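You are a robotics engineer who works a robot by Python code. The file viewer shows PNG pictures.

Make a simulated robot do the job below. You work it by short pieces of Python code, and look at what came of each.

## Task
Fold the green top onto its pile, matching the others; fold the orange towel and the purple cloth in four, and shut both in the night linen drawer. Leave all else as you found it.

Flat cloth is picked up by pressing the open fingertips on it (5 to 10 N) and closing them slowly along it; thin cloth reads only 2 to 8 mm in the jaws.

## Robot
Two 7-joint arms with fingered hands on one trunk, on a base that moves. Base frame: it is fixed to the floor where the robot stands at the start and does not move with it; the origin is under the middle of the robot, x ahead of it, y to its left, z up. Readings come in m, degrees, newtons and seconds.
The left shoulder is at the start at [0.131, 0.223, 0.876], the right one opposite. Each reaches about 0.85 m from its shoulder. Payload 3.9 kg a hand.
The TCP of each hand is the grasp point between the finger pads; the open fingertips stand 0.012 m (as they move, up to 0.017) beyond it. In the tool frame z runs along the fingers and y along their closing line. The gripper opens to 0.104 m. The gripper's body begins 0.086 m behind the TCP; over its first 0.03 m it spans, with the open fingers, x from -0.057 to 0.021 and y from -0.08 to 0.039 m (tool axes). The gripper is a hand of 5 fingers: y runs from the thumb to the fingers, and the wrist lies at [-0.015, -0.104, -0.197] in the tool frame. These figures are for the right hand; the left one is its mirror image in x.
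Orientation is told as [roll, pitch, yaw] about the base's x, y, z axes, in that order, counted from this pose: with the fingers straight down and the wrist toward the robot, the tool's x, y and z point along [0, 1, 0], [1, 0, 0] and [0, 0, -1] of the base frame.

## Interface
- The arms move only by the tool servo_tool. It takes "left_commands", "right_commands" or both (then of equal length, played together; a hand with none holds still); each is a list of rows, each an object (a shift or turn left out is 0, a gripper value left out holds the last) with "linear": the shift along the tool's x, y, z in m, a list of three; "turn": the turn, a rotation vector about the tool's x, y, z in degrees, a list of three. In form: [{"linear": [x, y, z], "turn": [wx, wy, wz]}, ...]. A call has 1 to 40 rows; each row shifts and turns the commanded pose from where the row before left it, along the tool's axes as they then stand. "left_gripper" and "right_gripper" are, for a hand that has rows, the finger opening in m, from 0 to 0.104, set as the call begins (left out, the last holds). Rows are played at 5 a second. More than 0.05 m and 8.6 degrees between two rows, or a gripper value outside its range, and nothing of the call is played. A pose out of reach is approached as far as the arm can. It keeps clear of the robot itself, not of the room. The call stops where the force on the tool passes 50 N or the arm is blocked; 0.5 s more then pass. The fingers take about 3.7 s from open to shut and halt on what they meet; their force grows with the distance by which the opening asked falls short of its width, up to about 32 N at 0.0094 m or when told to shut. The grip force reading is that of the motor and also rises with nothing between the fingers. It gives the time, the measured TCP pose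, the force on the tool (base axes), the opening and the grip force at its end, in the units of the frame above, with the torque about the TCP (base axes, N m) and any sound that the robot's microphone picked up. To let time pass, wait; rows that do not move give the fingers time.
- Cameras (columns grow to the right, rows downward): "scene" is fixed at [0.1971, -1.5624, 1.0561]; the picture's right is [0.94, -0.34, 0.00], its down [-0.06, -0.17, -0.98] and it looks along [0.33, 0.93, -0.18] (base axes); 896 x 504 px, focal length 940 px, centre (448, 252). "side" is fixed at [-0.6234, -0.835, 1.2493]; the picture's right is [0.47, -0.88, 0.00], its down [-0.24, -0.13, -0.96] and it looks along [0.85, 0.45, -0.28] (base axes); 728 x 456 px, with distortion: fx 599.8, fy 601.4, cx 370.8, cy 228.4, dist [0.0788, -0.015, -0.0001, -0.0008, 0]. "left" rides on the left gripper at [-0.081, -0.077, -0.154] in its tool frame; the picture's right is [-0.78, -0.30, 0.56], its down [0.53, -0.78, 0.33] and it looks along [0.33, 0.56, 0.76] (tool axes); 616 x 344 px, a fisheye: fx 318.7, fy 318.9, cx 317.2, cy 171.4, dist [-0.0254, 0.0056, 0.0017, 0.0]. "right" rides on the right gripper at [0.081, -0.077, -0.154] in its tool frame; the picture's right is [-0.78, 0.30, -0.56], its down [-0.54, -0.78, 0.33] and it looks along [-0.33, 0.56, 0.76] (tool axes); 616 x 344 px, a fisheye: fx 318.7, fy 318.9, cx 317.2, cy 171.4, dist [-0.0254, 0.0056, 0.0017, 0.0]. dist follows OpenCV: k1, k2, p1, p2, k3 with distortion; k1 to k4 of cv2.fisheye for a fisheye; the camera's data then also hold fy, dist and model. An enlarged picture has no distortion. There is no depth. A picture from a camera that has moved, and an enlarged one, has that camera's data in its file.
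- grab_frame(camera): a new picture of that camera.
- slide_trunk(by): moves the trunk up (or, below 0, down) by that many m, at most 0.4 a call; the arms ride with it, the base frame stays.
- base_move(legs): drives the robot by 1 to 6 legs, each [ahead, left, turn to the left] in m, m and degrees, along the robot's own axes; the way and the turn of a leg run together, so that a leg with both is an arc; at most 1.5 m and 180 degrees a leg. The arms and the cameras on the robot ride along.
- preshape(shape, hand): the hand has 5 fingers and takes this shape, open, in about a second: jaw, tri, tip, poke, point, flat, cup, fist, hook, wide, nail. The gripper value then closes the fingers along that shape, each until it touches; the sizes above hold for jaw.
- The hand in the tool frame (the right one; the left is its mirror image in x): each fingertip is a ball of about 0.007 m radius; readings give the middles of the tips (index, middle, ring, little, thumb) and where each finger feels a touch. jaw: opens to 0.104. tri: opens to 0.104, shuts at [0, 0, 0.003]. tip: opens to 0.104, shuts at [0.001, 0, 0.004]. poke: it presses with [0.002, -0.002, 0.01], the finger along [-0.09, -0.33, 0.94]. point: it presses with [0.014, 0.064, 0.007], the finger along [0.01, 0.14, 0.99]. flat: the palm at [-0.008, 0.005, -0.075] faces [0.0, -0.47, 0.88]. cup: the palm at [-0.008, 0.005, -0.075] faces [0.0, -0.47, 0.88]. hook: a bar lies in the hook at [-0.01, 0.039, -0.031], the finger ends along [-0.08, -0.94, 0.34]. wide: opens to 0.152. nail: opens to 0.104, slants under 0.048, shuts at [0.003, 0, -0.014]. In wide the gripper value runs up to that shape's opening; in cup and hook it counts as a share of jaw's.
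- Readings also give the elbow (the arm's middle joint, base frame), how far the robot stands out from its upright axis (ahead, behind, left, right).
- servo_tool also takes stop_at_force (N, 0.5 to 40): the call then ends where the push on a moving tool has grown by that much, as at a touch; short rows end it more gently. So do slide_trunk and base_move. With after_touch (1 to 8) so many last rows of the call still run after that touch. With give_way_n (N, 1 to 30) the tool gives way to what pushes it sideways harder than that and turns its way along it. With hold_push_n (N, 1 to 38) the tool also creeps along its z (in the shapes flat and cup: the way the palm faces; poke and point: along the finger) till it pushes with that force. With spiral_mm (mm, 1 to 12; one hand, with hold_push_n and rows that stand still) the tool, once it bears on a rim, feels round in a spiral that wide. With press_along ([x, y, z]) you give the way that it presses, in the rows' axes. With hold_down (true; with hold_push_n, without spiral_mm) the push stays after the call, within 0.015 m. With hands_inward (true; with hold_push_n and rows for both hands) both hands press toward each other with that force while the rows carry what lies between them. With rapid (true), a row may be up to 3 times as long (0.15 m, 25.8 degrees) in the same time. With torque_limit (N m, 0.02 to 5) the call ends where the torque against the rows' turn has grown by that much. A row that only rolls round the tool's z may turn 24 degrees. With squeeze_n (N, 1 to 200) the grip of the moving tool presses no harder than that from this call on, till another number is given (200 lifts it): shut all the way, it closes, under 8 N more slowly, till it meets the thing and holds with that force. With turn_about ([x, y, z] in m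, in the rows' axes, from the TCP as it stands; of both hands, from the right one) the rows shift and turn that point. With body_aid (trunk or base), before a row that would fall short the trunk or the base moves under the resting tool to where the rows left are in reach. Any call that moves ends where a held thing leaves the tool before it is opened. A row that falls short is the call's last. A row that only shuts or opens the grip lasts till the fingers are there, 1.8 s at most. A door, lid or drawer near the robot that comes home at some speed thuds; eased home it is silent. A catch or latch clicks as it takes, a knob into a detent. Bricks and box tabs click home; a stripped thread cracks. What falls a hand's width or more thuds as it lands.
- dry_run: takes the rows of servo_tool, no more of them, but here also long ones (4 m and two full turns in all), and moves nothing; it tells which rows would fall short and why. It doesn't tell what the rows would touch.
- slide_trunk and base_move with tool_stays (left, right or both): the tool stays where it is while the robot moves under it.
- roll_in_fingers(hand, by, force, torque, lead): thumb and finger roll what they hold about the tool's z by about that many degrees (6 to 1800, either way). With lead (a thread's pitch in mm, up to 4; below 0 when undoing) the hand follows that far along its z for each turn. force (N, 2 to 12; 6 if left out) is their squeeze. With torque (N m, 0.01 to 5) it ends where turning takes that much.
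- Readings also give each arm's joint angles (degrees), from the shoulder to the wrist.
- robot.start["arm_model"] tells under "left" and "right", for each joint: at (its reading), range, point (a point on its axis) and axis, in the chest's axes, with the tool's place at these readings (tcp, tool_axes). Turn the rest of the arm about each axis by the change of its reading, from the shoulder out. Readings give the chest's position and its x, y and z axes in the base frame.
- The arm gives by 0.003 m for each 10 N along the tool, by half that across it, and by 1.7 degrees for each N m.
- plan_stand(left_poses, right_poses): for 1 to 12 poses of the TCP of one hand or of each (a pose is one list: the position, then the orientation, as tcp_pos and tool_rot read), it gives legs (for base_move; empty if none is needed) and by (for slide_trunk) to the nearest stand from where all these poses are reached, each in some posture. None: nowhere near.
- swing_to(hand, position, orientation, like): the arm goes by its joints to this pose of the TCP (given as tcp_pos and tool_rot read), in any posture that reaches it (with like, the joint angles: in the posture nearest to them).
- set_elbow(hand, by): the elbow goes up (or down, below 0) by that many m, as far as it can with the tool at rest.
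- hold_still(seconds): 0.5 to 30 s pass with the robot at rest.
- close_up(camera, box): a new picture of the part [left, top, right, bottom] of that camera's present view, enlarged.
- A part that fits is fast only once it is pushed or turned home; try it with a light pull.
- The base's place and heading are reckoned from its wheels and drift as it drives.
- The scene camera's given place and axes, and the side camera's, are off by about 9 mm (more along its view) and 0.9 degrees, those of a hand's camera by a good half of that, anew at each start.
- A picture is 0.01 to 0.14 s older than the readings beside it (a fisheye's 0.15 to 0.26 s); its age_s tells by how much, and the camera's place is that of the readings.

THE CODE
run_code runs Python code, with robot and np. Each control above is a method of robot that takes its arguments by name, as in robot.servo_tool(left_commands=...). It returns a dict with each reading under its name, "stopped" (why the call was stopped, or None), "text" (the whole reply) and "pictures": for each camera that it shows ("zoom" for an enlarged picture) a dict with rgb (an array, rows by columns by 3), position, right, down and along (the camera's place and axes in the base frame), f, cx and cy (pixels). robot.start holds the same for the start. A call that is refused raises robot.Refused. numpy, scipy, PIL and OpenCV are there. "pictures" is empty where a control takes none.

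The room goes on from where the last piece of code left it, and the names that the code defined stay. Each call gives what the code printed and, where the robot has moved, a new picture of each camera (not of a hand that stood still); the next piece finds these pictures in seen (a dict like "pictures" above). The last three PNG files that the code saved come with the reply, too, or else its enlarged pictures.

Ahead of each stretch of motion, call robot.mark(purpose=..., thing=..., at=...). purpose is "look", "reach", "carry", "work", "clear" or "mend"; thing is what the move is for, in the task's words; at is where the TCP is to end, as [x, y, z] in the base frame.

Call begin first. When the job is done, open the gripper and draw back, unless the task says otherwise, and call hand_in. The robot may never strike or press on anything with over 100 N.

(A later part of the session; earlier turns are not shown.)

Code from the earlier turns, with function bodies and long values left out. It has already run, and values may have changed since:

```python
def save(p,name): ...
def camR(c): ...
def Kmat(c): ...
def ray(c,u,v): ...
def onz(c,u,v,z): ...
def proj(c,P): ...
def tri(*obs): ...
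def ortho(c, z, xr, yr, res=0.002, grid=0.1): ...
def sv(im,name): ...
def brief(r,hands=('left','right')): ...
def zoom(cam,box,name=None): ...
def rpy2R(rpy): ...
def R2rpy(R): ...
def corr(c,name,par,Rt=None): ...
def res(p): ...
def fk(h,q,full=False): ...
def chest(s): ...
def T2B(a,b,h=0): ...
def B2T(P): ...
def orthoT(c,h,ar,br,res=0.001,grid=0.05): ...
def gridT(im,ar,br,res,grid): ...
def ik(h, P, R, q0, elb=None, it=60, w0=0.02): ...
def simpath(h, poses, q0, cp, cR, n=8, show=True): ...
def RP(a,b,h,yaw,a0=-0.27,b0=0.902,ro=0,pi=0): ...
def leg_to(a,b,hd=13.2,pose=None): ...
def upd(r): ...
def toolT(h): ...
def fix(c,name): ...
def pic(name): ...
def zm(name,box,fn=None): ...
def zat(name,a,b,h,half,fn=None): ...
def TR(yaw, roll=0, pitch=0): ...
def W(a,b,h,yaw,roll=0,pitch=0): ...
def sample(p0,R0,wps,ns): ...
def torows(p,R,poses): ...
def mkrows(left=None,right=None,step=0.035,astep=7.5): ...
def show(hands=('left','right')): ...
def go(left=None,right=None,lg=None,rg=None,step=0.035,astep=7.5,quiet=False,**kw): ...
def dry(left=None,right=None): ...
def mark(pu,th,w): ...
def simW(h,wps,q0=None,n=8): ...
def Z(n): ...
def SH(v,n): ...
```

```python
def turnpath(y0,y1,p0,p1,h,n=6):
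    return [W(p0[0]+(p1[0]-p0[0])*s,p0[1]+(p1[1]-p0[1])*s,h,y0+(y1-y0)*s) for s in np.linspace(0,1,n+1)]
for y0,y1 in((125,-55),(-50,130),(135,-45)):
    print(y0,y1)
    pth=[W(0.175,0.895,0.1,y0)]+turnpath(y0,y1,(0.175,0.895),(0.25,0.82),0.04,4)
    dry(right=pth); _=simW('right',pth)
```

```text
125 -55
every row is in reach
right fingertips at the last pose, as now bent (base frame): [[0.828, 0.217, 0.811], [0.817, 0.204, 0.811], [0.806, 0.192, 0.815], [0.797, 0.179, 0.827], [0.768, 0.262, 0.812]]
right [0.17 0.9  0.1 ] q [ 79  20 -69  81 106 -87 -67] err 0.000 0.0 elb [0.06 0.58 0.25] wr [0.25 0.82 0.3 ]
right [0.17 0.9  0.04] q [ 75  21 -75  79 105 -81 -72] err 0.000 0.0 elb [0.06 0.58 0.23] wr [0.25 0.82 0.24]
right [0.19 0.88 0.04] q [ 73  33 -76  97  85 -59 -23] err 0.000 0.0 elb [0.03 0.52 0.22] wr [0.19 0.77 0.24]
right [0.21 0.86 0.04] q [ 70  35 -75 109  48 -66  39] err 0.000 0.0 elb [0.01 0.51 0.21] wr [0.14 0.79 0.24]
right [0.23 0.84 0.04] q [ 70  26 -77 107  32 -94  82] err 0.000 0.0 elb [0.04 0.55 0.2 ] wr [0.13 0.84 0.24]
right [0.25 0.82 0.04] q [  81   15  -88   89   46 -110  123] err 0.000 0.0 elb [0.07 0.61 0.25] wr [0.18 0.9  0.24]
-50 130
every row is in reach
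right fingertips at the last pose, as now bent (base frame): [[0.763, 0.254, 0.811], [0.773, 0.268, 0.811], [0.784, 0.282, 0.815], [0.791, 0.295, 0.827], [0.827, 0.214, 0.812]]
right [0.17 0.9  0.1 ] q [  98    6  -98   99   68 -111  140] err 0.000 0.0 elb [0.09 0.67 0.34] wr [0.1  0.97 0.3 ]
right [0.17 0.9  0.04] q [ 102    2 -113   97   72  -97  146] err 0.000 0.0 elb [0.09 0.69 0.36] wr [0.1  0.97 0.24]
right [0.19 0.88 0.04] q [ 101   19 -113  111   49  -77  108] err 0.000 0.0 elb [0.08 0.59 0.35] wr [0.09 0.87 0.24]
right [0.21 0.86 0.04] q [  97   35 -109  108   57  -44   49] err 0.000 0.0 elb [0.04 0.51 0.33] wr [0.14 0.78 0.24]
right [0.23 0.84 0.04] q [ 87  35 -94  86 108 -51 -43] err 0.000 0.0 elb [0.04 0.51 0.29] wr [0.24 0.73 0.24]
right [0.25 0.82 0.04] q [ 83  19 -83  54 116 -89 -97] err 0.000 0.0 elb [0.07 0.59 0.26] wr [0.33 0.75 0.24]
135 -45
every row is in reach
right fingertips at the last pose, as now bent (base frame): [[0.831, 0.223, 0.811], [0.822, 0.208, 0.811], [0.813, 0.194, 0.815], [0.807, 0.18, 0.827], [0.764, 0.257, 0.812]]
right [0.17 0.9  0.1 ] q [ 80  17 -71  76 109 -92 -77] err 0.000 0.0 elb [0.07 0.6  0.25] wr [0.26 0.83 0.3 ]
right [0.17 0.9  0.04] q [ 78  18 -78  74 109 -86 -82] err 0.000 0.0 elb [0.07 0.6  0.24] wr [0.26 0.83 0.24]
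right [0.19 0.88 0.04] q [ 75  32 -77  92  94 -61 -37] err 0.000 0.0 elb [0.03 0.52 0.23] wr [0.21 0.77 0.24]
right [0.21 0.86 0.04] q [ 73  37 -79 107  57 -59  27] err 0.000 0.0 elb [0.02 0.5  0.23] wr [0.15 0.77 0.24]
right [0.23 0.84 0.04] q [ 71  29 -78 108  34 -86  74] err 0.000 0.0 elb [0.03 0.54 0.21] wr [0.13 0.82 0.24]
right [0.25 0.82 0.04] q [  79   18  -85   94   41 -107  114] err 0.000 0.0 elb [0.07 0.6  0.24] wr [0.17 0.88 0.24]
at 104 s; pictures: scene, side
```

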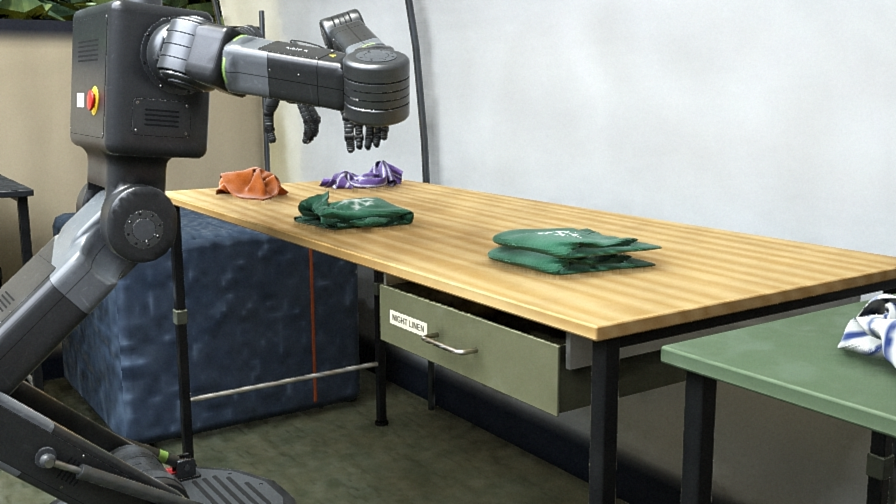

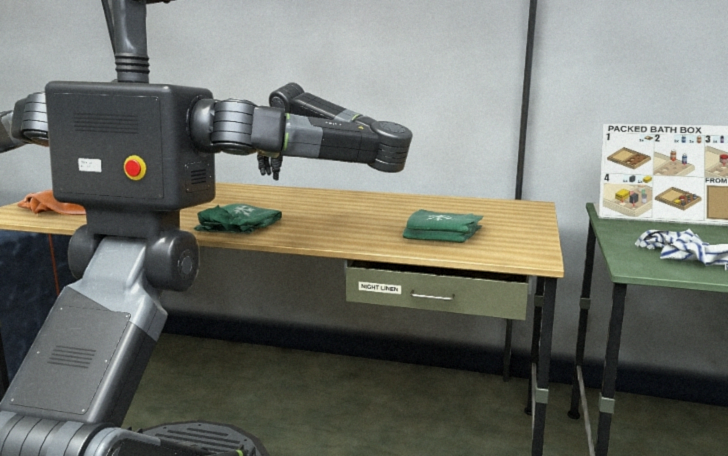

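```python
mark('reach','green top',W(0.172,0.893,0.04,125))
r=go(right=[W(0.165,0.88,0.12,115),W(0.172,0.893,0.06,125)],left=[W(0.13,1.16,0.19,-48),W(0.13,1.16,0.19,-48)],rg=0.104,step=[0.03,0.02])
r=upd(robot.servo_tool(right_commands=Z(12),hold_push_n=6)); show(['right']); print(r['right_moment'])
za=zat('scene',0.17,0.9,0.04,0.18,'a.png'); zat('left',0.17,0.9,0.02,0.16,'b.png');
```

```text
t=107.9 stop=None
  left T [0.1301 1.1599 0.1886] rpy [ -0.5  -0.2 -48. ] F [-0.1, 0.1, 0.1] w 0.0589 ff 0.0 elb [-0.15  1.44  0.3 ] q [ 67  76 -47 124  95 -69  -2]
  right T [0.1721 0.893  0.0578] rpy [  0.3  -0.1 125. ] F [0.4, 0.2, -0.4] w 0.0976 ff 0.1 elb [0.06 0.58 0.22] q [ 73  21 -69  81 102 -86 -69]
t=110.9 stop=None
  right T [0.172  0.8934 0.0281] rpy [  0.3   0.  125. ] F [0.2, 0.1, 1.3] w 0.0975 ff 0.1 elb [0.05 0.58 0.2 ] q [ 70  20 -70  80 100 -84 -71]
[-0.02, 0.0, 0.03]
at 112 s; pictures: scene, right, left, side, a.png, b.png
```

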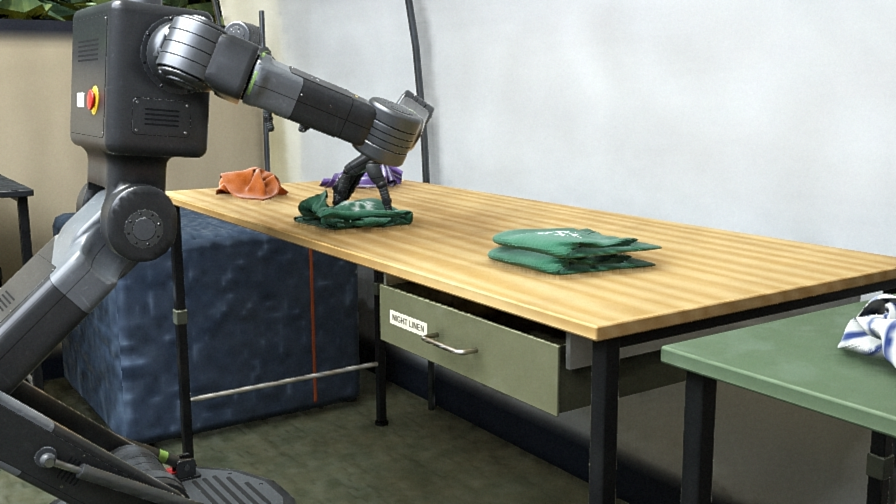

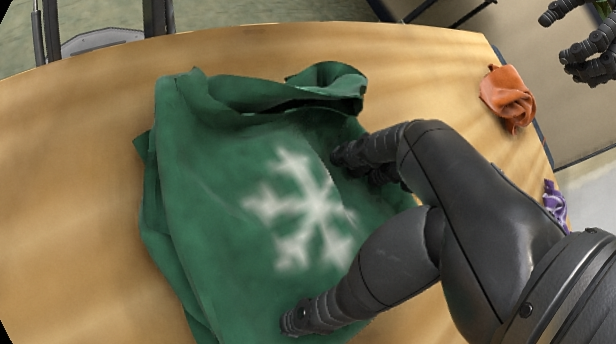

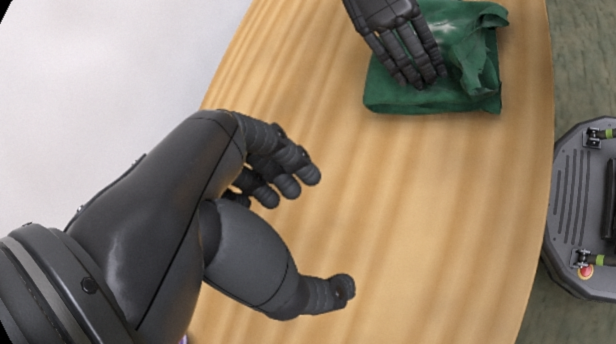

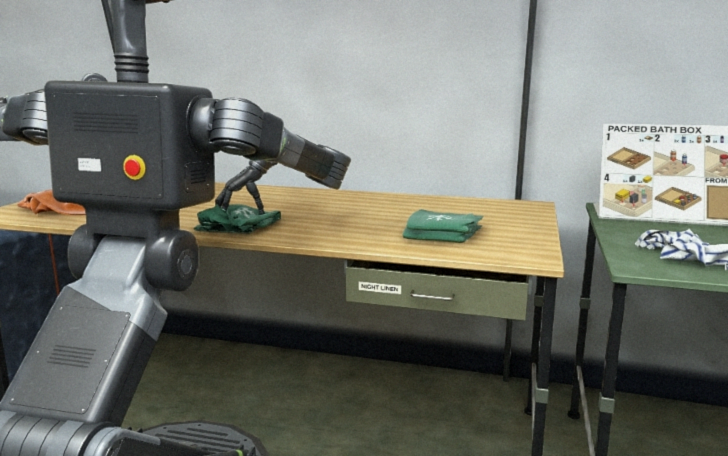

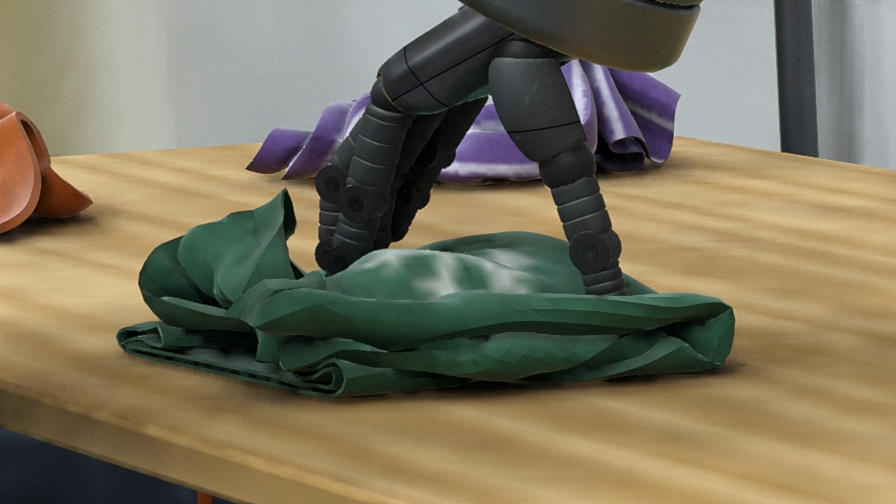

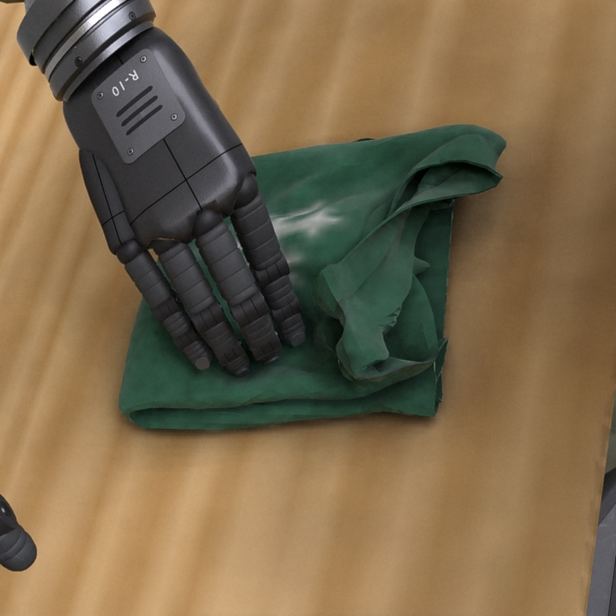

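```python
mark('work','green top',W(0.19,0.877,0.025,85))
r=upd(robot.servo_tool(right_commands=Z(5),hold_push_n=4)); show(['right'])
h=B2T(toolT('right')[0])[2]
r=go(right=[W(0.19,0.877,h,85)],step=0.01,astep=5,hold_push_n=4); print(r['right_moment'])
za=zat('scene',0.19,0.88,0.04,0.18,'a.png'); zat('left',0.19,0.88,0.02,0.16,'b.png');
```

```text
t=113.7 stop=None
  right T [0.1722 0.8932 0.025 ] rpy [  0.2  -0.1 125. ] F [1.0, -0.3, 2.2] w 0.0943 ff 0.0 elb [0.05 0.58 0.2 ] q [ 70  20 -70  79 100 -84 -72]
t=116.1 stop=None
  right T [0.1894 0.8772 0.0236] rpy [ 0.3 -0.1 85.1] F [-1.0, 0.6, 3.8] w 0.092 ff 0.0 elb [0.02 0.53 0.19] q [ 65  31 -67  95  83 -65 -31]
[0.15, 0.0, 0.09]
at 117 s; pictures: scene, right, side, a.png, b.png
```

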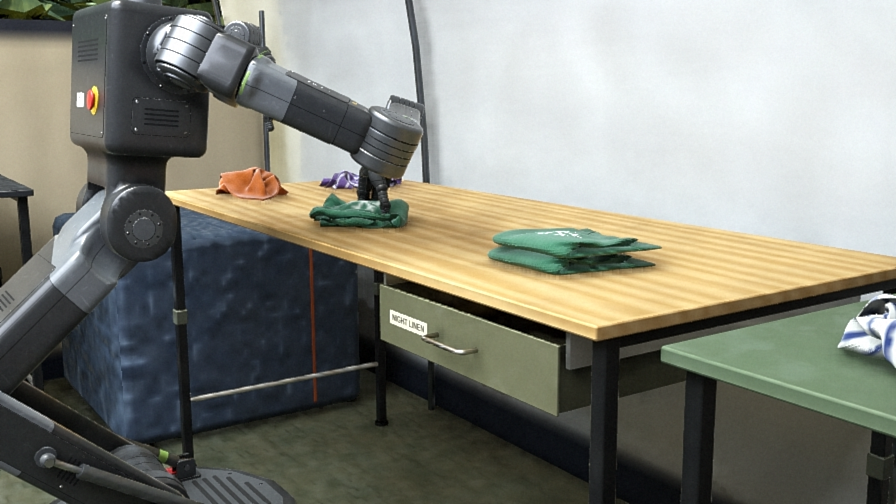

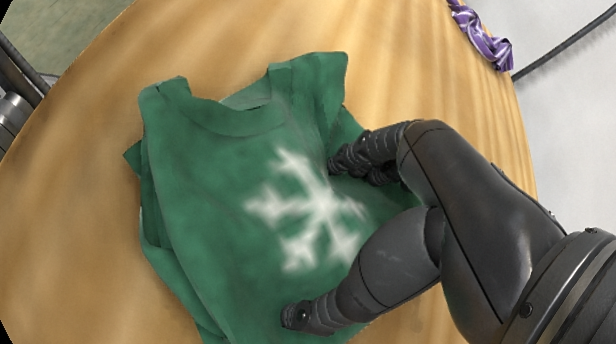

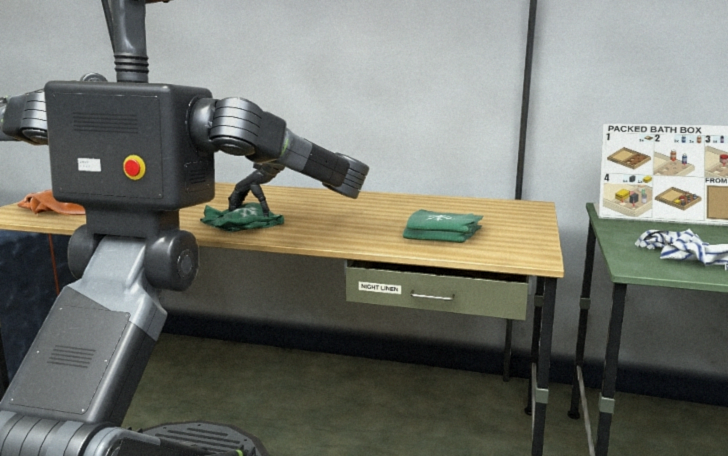

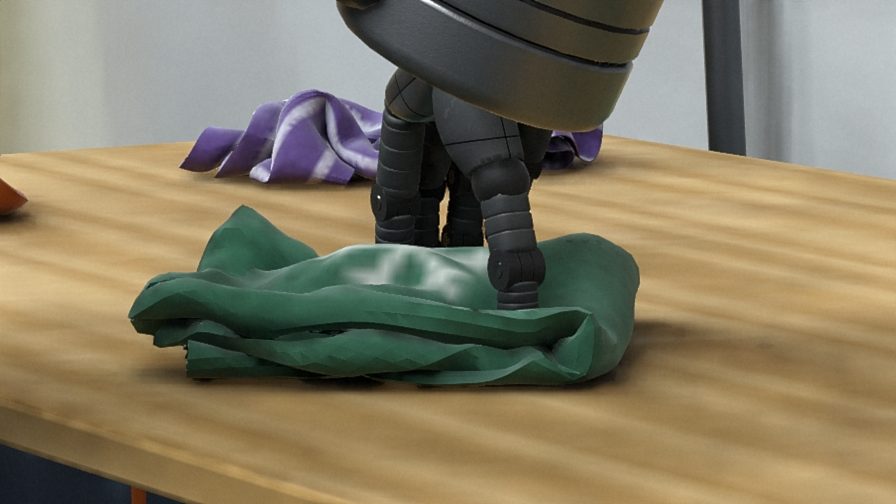

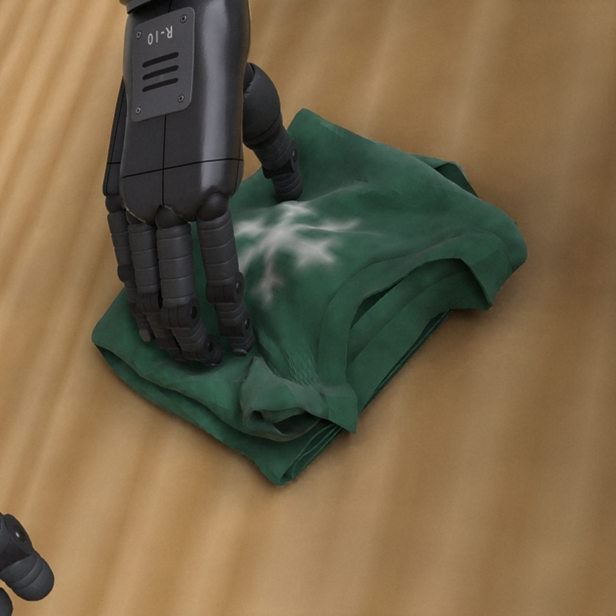

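```python
h=B2T(toolT('right')[0])[2]
mark('work','green top',W(0.24,0.83,h,-55))
r=go(right=[W(0.215,0.855,h,15),W(0.24,0.83,h,-55)],step=0.01,astep=5.5,hold_push_n=3.5)
za=zat('scene',0.25,0.83,0.04,0.18,'a.png'); 
sv(np.hstack([orthoT(pic('left'),0.02,(0.08,0.43),(0.66,1.02),0.0006),orthoT(pic('right'),0.02,(0.08,0.43),(0.66,1.02),0.0006)]),'c.png')
```

```text
t=122.9 stop=None
  right T [0.2405 0.8297 0.0234] rpy [  0.2  -0.5 -54.8] F [0.1, 1.4, 3.1] w 0.0882 ff 0.0 elb [0.06 0.62 0.2 ] q [  71   13  -78   90   33 -116  118]
at 124 s; pictures: scene, right, side, a.png, c.png
```

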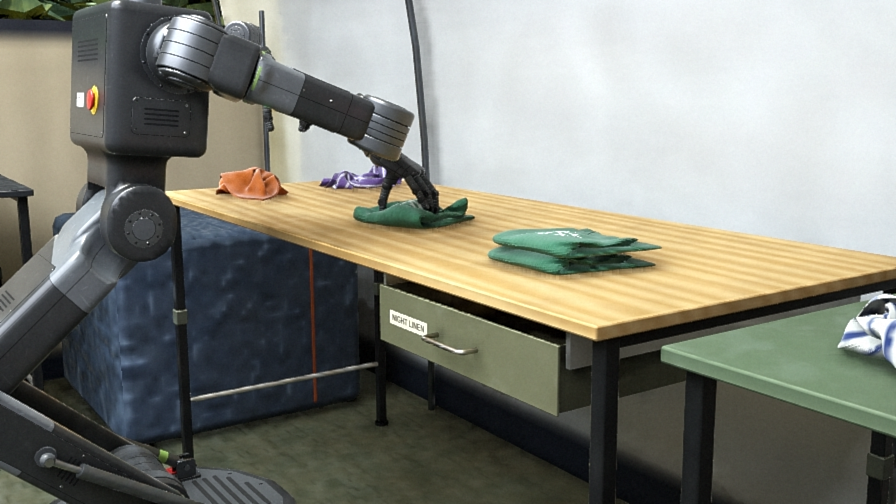

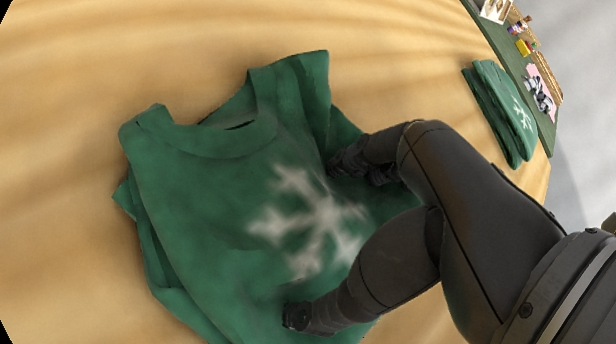

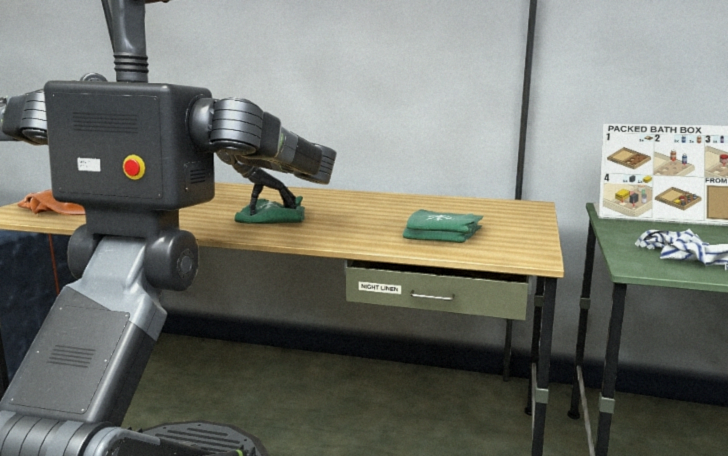

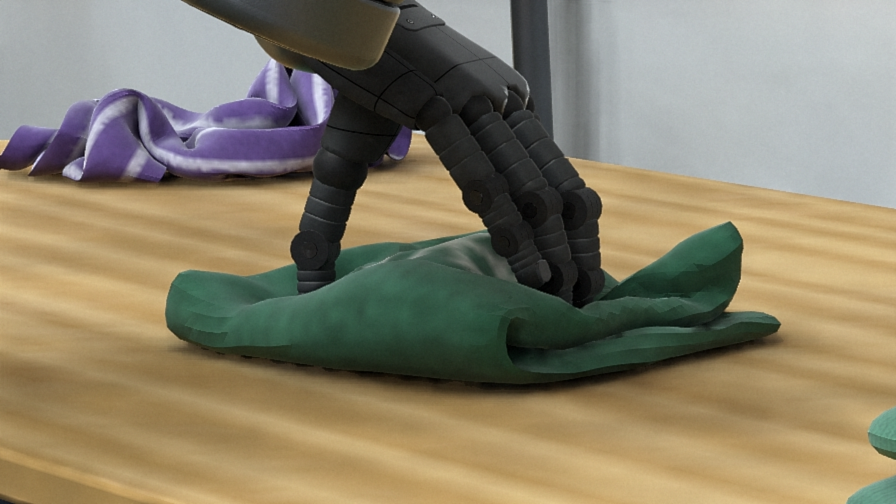

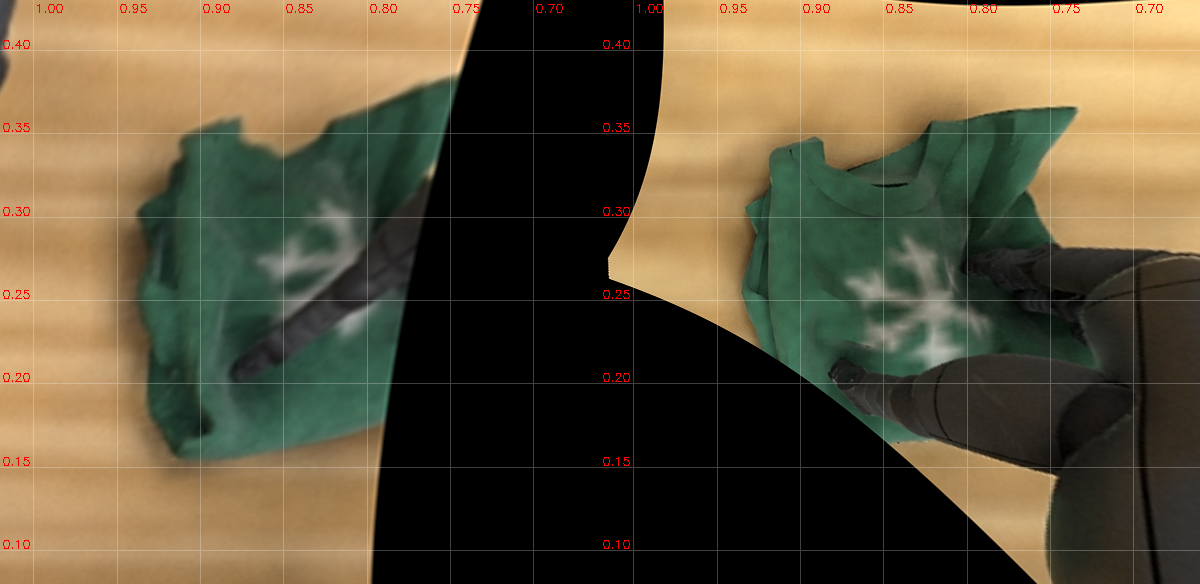

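```python
mark('clear','green top',W(0.235,0.83,0.085,-50))
r=go(right=[W(0.238,0.83,0.085,-50)],step=0.02,quiet=True)
mark('reach','green top',W(0.18,0.83,0.03,0))
r=go(right=[W(0.17,0.72,0.16,32,0,-5)],left=[W(0.16,0.96,0.16,-32,0,-5)],lg=0.08,rg=0.08)
za=zat('scene',0.25,0.83,0.03,0.17,'a.png'); zb=zat('side',0.25,0.83,0.02,0.17,'b.png')
sv(np.hstack([orthoT(zat('left',0.25,0.83,0.02,0.16),0.02,(0.08,0.43),(0.66,1.02),0.0006),orthoT(zat('right',0.25,0.83,0.02,0.16),0.02,(0.08,0.43),(0.66,1.02),0.0006)]),'c.png')
```

```text
t=128.4 stop=None
  left T [0.1595 0.9589 0.1591] rpy [  0.3  -5.1 -32.2] F [-0.3, 0.0, 0.3] w 0.0795 ff 0.0 elb [0.02 1.31 0.23] q [ 73  38 -61 128  52 -85  47]
  right T [0.17   0.7186 0.1601] rpy [ 0.2 -4.8 32.2] F [0.5, 0.4, -0.6] w 0.0781 ff 0.0 elb [-0.09  0.39  0.33] q [ 96  67 -86 128  70 -57  35]
at 128 s; pictures: scene, right, left, side, a.png, b.png, c.png
```

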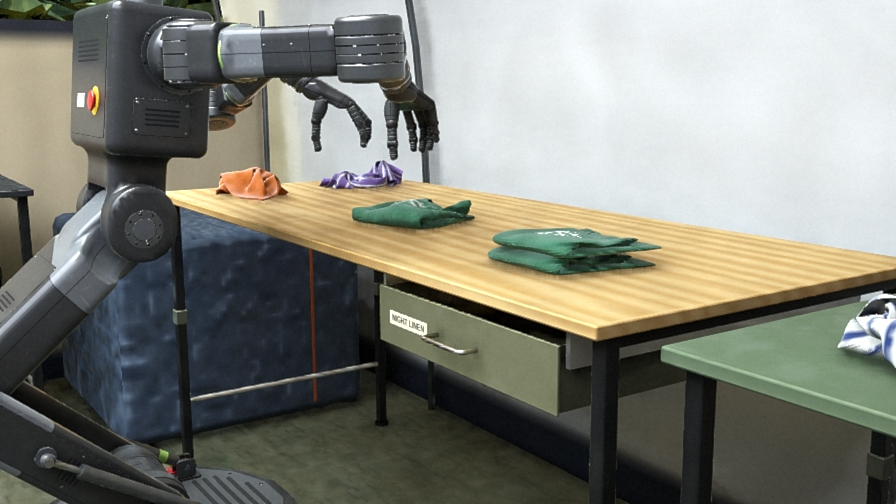

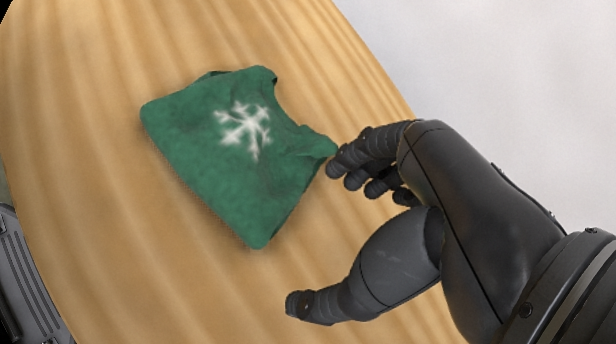

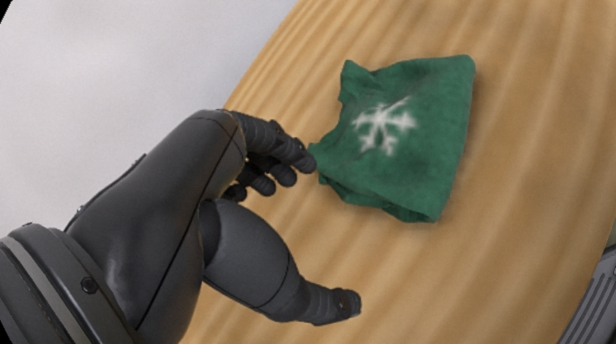

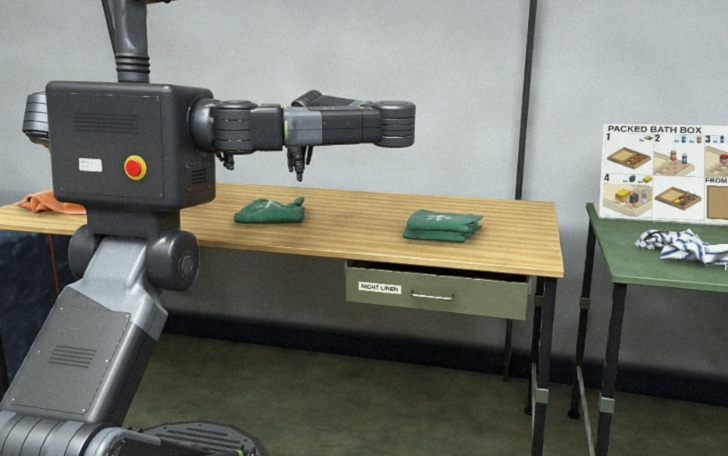

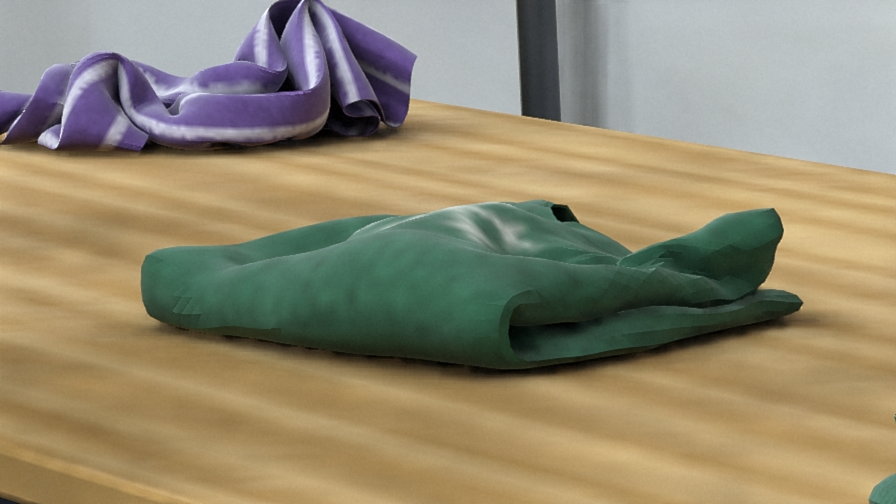

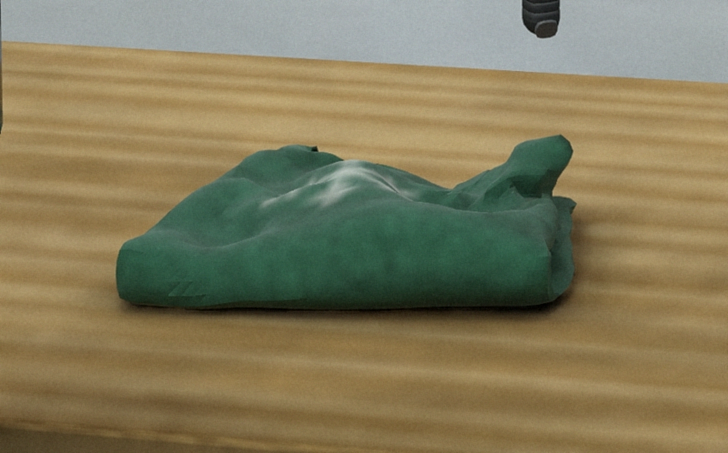

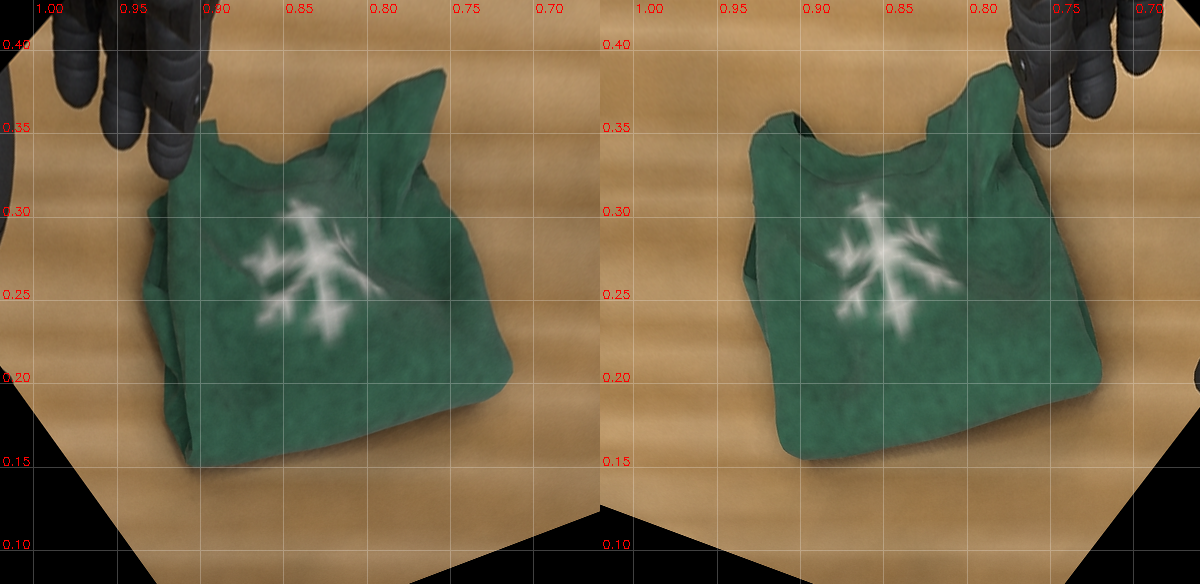

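```python
M=np.array([0.172,0.815]); e_=np.array([-0.235,0.972]); n_=np.array([0.972,0.235])
pl_=M+0.016*n_+0.066*e_; pr_=M+0.016*n_-0.066*e_
mark('reach','green top',W(*M,0.025,0))
r=go(left=[W(*pl_,0.075,13.5-28,0,-10),W(*pl_,0.032,13.5-28,0,-10)],right=[W(*pr_,0.075,13.5+28,0,-10),W(*pr_,0.032,13.5+28,0,-10)],lg=0.066,rg=0.066,step=[0.025,0.012])
r=upd(robot.servo_tool(left_commands=Z(9),right_commands=Z(9),hold_push_n=7)); show(); print(r.get('left_touch'),r.get('right_touch'),r['left_moment'],r['right_moment'])
za=zat('scene',0.22,0.83,0.03,0.17,'a.png'); zb=zat('side',0.2,0.83,0.03,0.17,'b.png')
```

```text
t=131.5 stop=None
  left T [0.1721 0.8839 0.0322] rpy [  0.2  -9.9 -14.5] F [-0.2, -0.1, 0.4] w 0.0661 ff 0.1 elb [0.02 1.23 0.16] q [ 60  22 -78 118  15 -88  71]
  right T [0.2034 0.7548 0.0316] rpy [ -0.  -10.2  41.6] F [0.6, -0.1, -0.5] w 0.0651 ff 0.1 elb [-0.06  0.41  0.28] q [ 79  59 -93 116  51 -34  32]
t=133.9 stop=None
  left T [0.1738 0.8834 0.0222] rpy [  0.1  -9.8 -14.5] F [-0.4, 0.3, 6.2] w 0.0643 ff 0.0 elb [0.02 1.23 0.15] q [ 60  22 -79 117  14 -86  71]
  right T [0.205  0.757  0.0225] rpy [ -0.1 -10.1  41.6] F [0.0, -1.0, 7.7] w 0.0698 ff 0.0 elb [-0.06  0.41  0.27] q [ 78  58 -93 115  50 -34  32]
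[None, None, None, None, [-0.0041, -0.0455, 0.0114]] [None, None, None, None, [0.0044, -0.0459, 0.0119]] [-0.02, 0.24, -0.01] [-0.16, 0.18, 0.05]
at 135 s; pictures: scene, right, left, side, a.png, b.png
```

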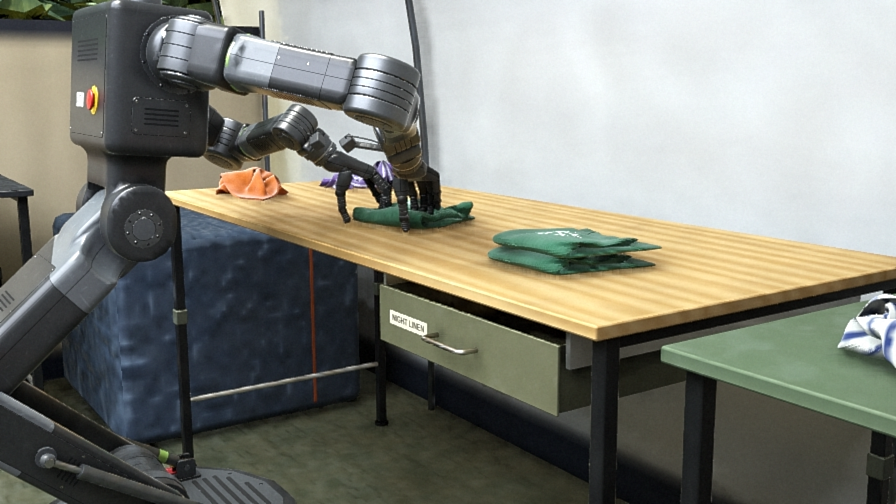

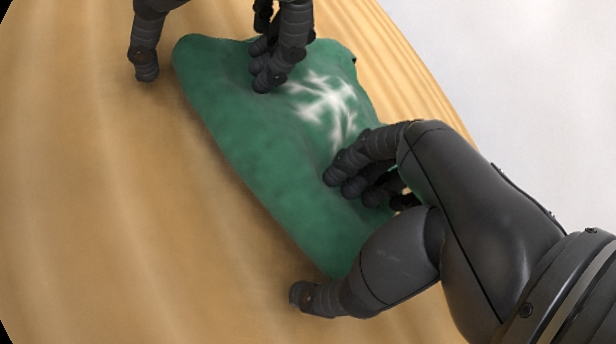

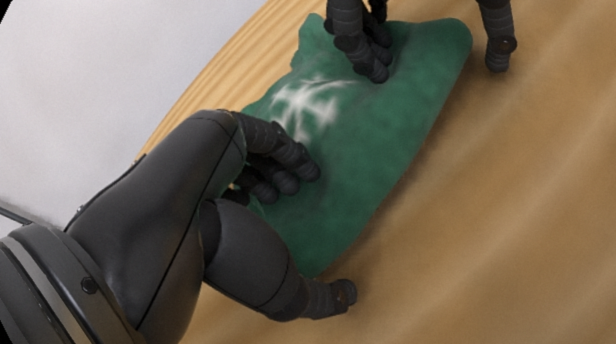

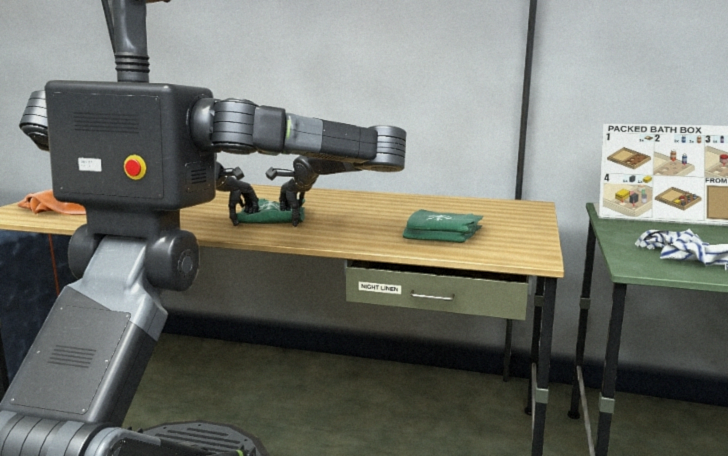

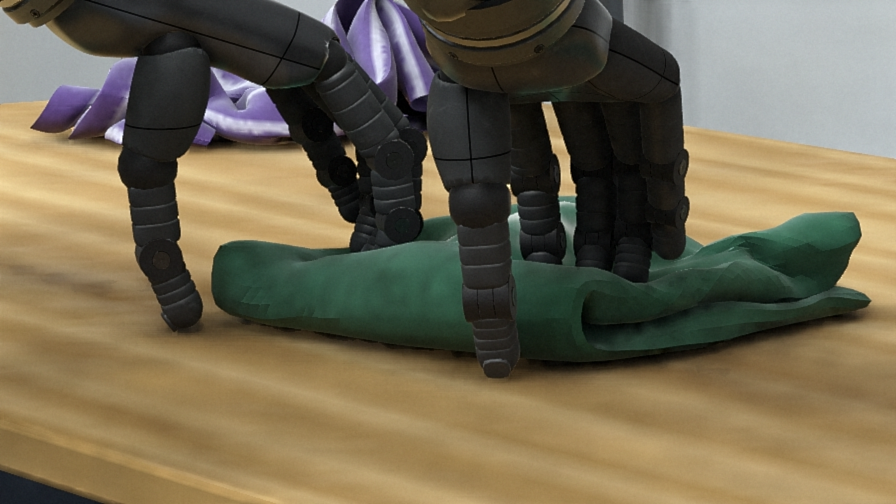

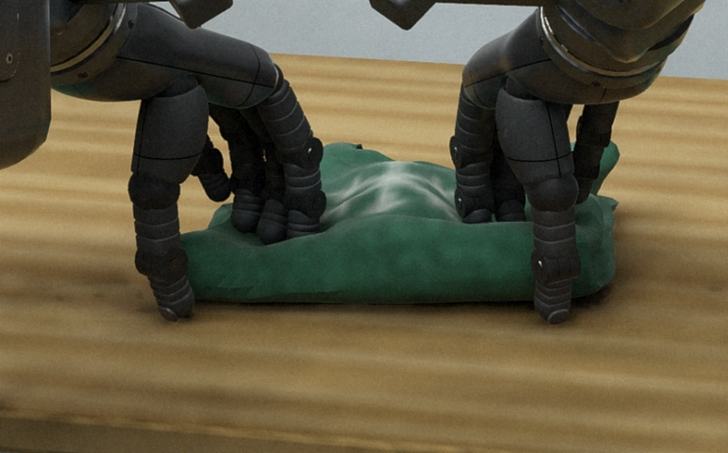

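```python
show()
mark('work','green top',W(0.205,0.823,0.02,0))
r=upd(robot.servo_tool(left_commands=SH([0,0.019,0.008],11)+Z(3),right_commands=SH([0,0.019,0.008],11)+Z(3),left_gripper=0.0,right_gripper=0.0,hold_push_n=7)); show()
print(r['left_fingertips'],r['right_fingertips'])
za=zat('scene',0.22,0.83,0.03,0.17,'a.png'); zb=zat('side',0.2,0.83,0.03,0.17,'b.png')
```

```text
t=133.9 stop=None
  left T [0.1738 0.8834 0.0222] rpy [  0.1  -9.8 -14.5] F [-0.4, 0.3, 6.2] w 0.0643 ff 0.0 elb [0.02 1.23 0.15] q [ 60  22 -79 117  14 -86  71]
  right T [0.205  0.757  0.0225] rpy [ -0.1 -10.1  41.6] F [0.0, -1.0, 7.7] w 0.0698 ff 0.0 elb [-0.06  0.41  0.27] q [ 78  58 -93 115  50 -34  32]
t=138.1 stop=None
  left T [0.1933 0.878  0.0217] rpy [  0.2 -10.4 -14.6] F [1.1, 0.3, 7.5] w 0.0 ff 31.9 elb [0.02 1.23 0.15] q [ 60  21 -78 113  14 -84  70]
  right T [0.2203 0.7717 0.0224] rpy [ -0.1 -10.9  41.8] F [0.5, 1.5, 7.3] w 0.007 ff 32.1 elb [-0.04  0.42  0.27] q [ 77  54 -93 112  50 -34  32]
[[-0.0064, 0.005, 0.0048], [0.0088, 0.0049, 0.0044], [0.0269, -0.0009, 0.0001], [0.0423, 0.0021, -0.0128], [-0.0016, -0.013, 0.0019]] [[0.0036, 0.0134, 0.0042], [-0.0103, 0.0118, 0.0037], [-0.0277, 0.0074, -0.0003], [-0.0423, 0.0081, -0.0114], [0.0, -0.0079, 0.0018]]
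at 139 s; pictures: scene, right, left, side, a.png, b.png
```

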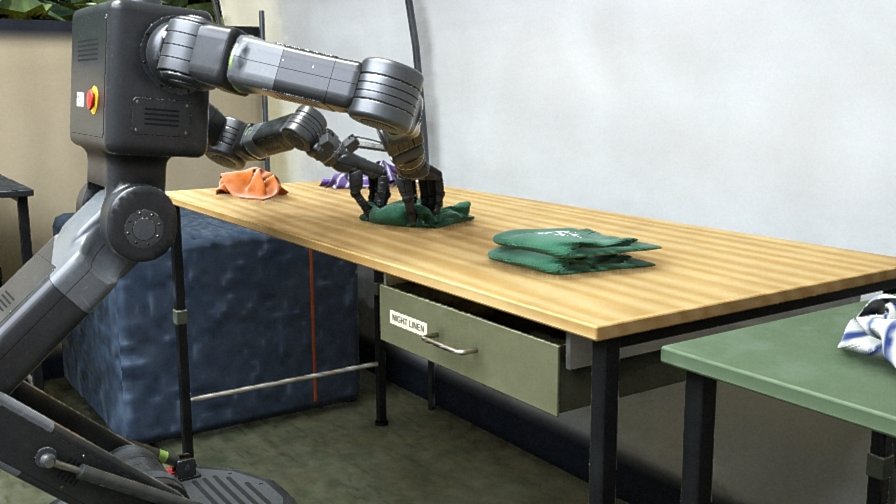

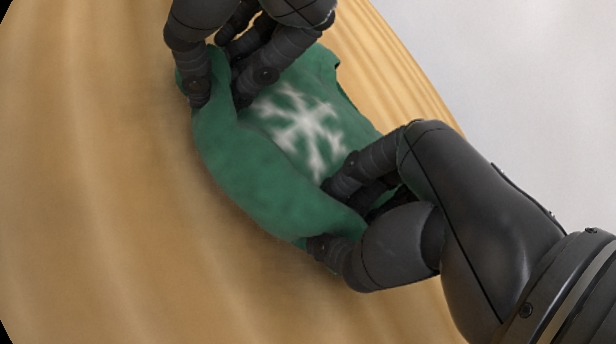

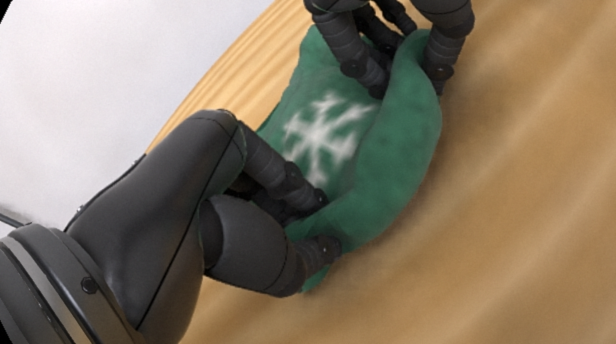

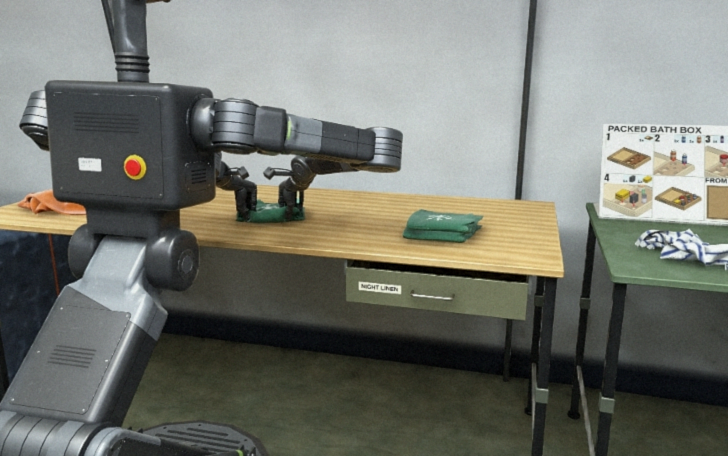

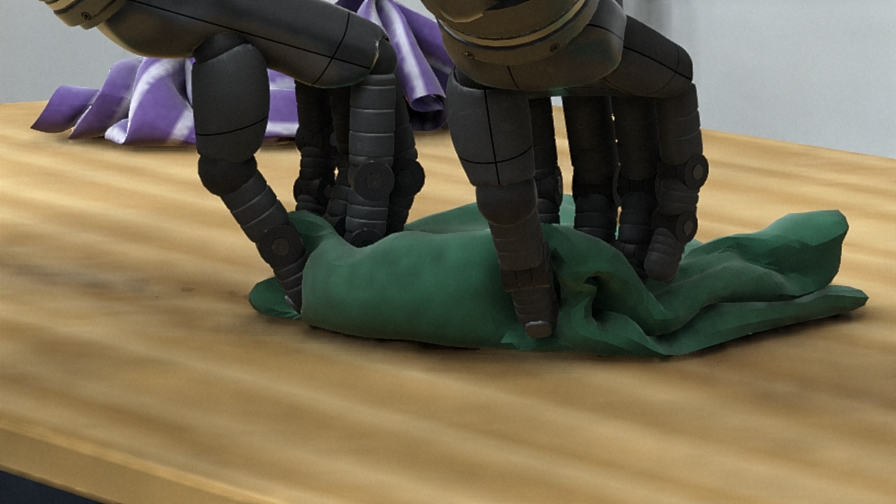

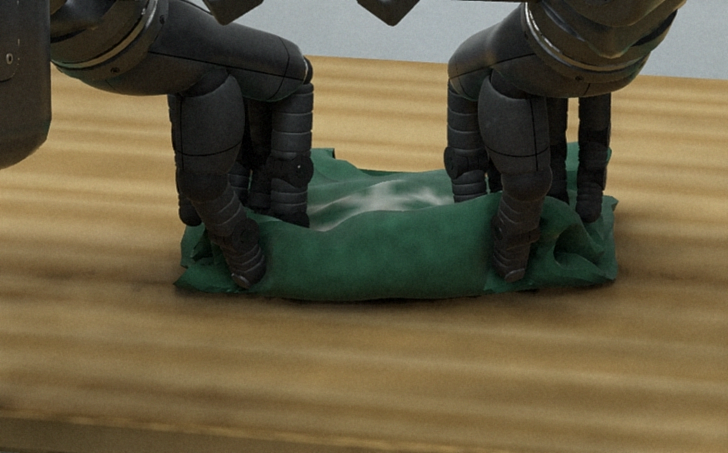

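```python
mark('carry','green top',W(0.25,0.823,0.13,0))
r=go(left=[W(0.196,0.881,0.05,-16,0,-12),W(0.235,0.885,0.13,-22,0,-12)],right=[W(0.218,0.768,0.05,38,0,-12),W(0.24,0.763,0.13,26,0,-12)],step=0.014)
za=zat('scene',0.26,0.83,0.07,0.2,'a.png'); zb=zat('side',0.24,0.83,0.07,0.2,'b.png')
```

```text
t=141.7 stop=None
  left T [0.2358 0.8854 0.1252] rpy [ -0.2 -11.3 -21.7] F [0.2, -1.7, -0.1] w 0.0 ff 32.3 elb [0.05 1.24 0.21] q [ 72  23 -69 112  32 -81  57]
  right T [0.2404 0.7623 0.1247] rpy [  0.  -11.3  25.6] F [-0.2, 1.9, -1.3] w 0.0021 ff 31.6 elb [-0.03  0.43  0.29] q [ 85  54 -83 119  49 -55  49]
at 143 s; pictures: scene, right, left, side, a.png, b.png
```

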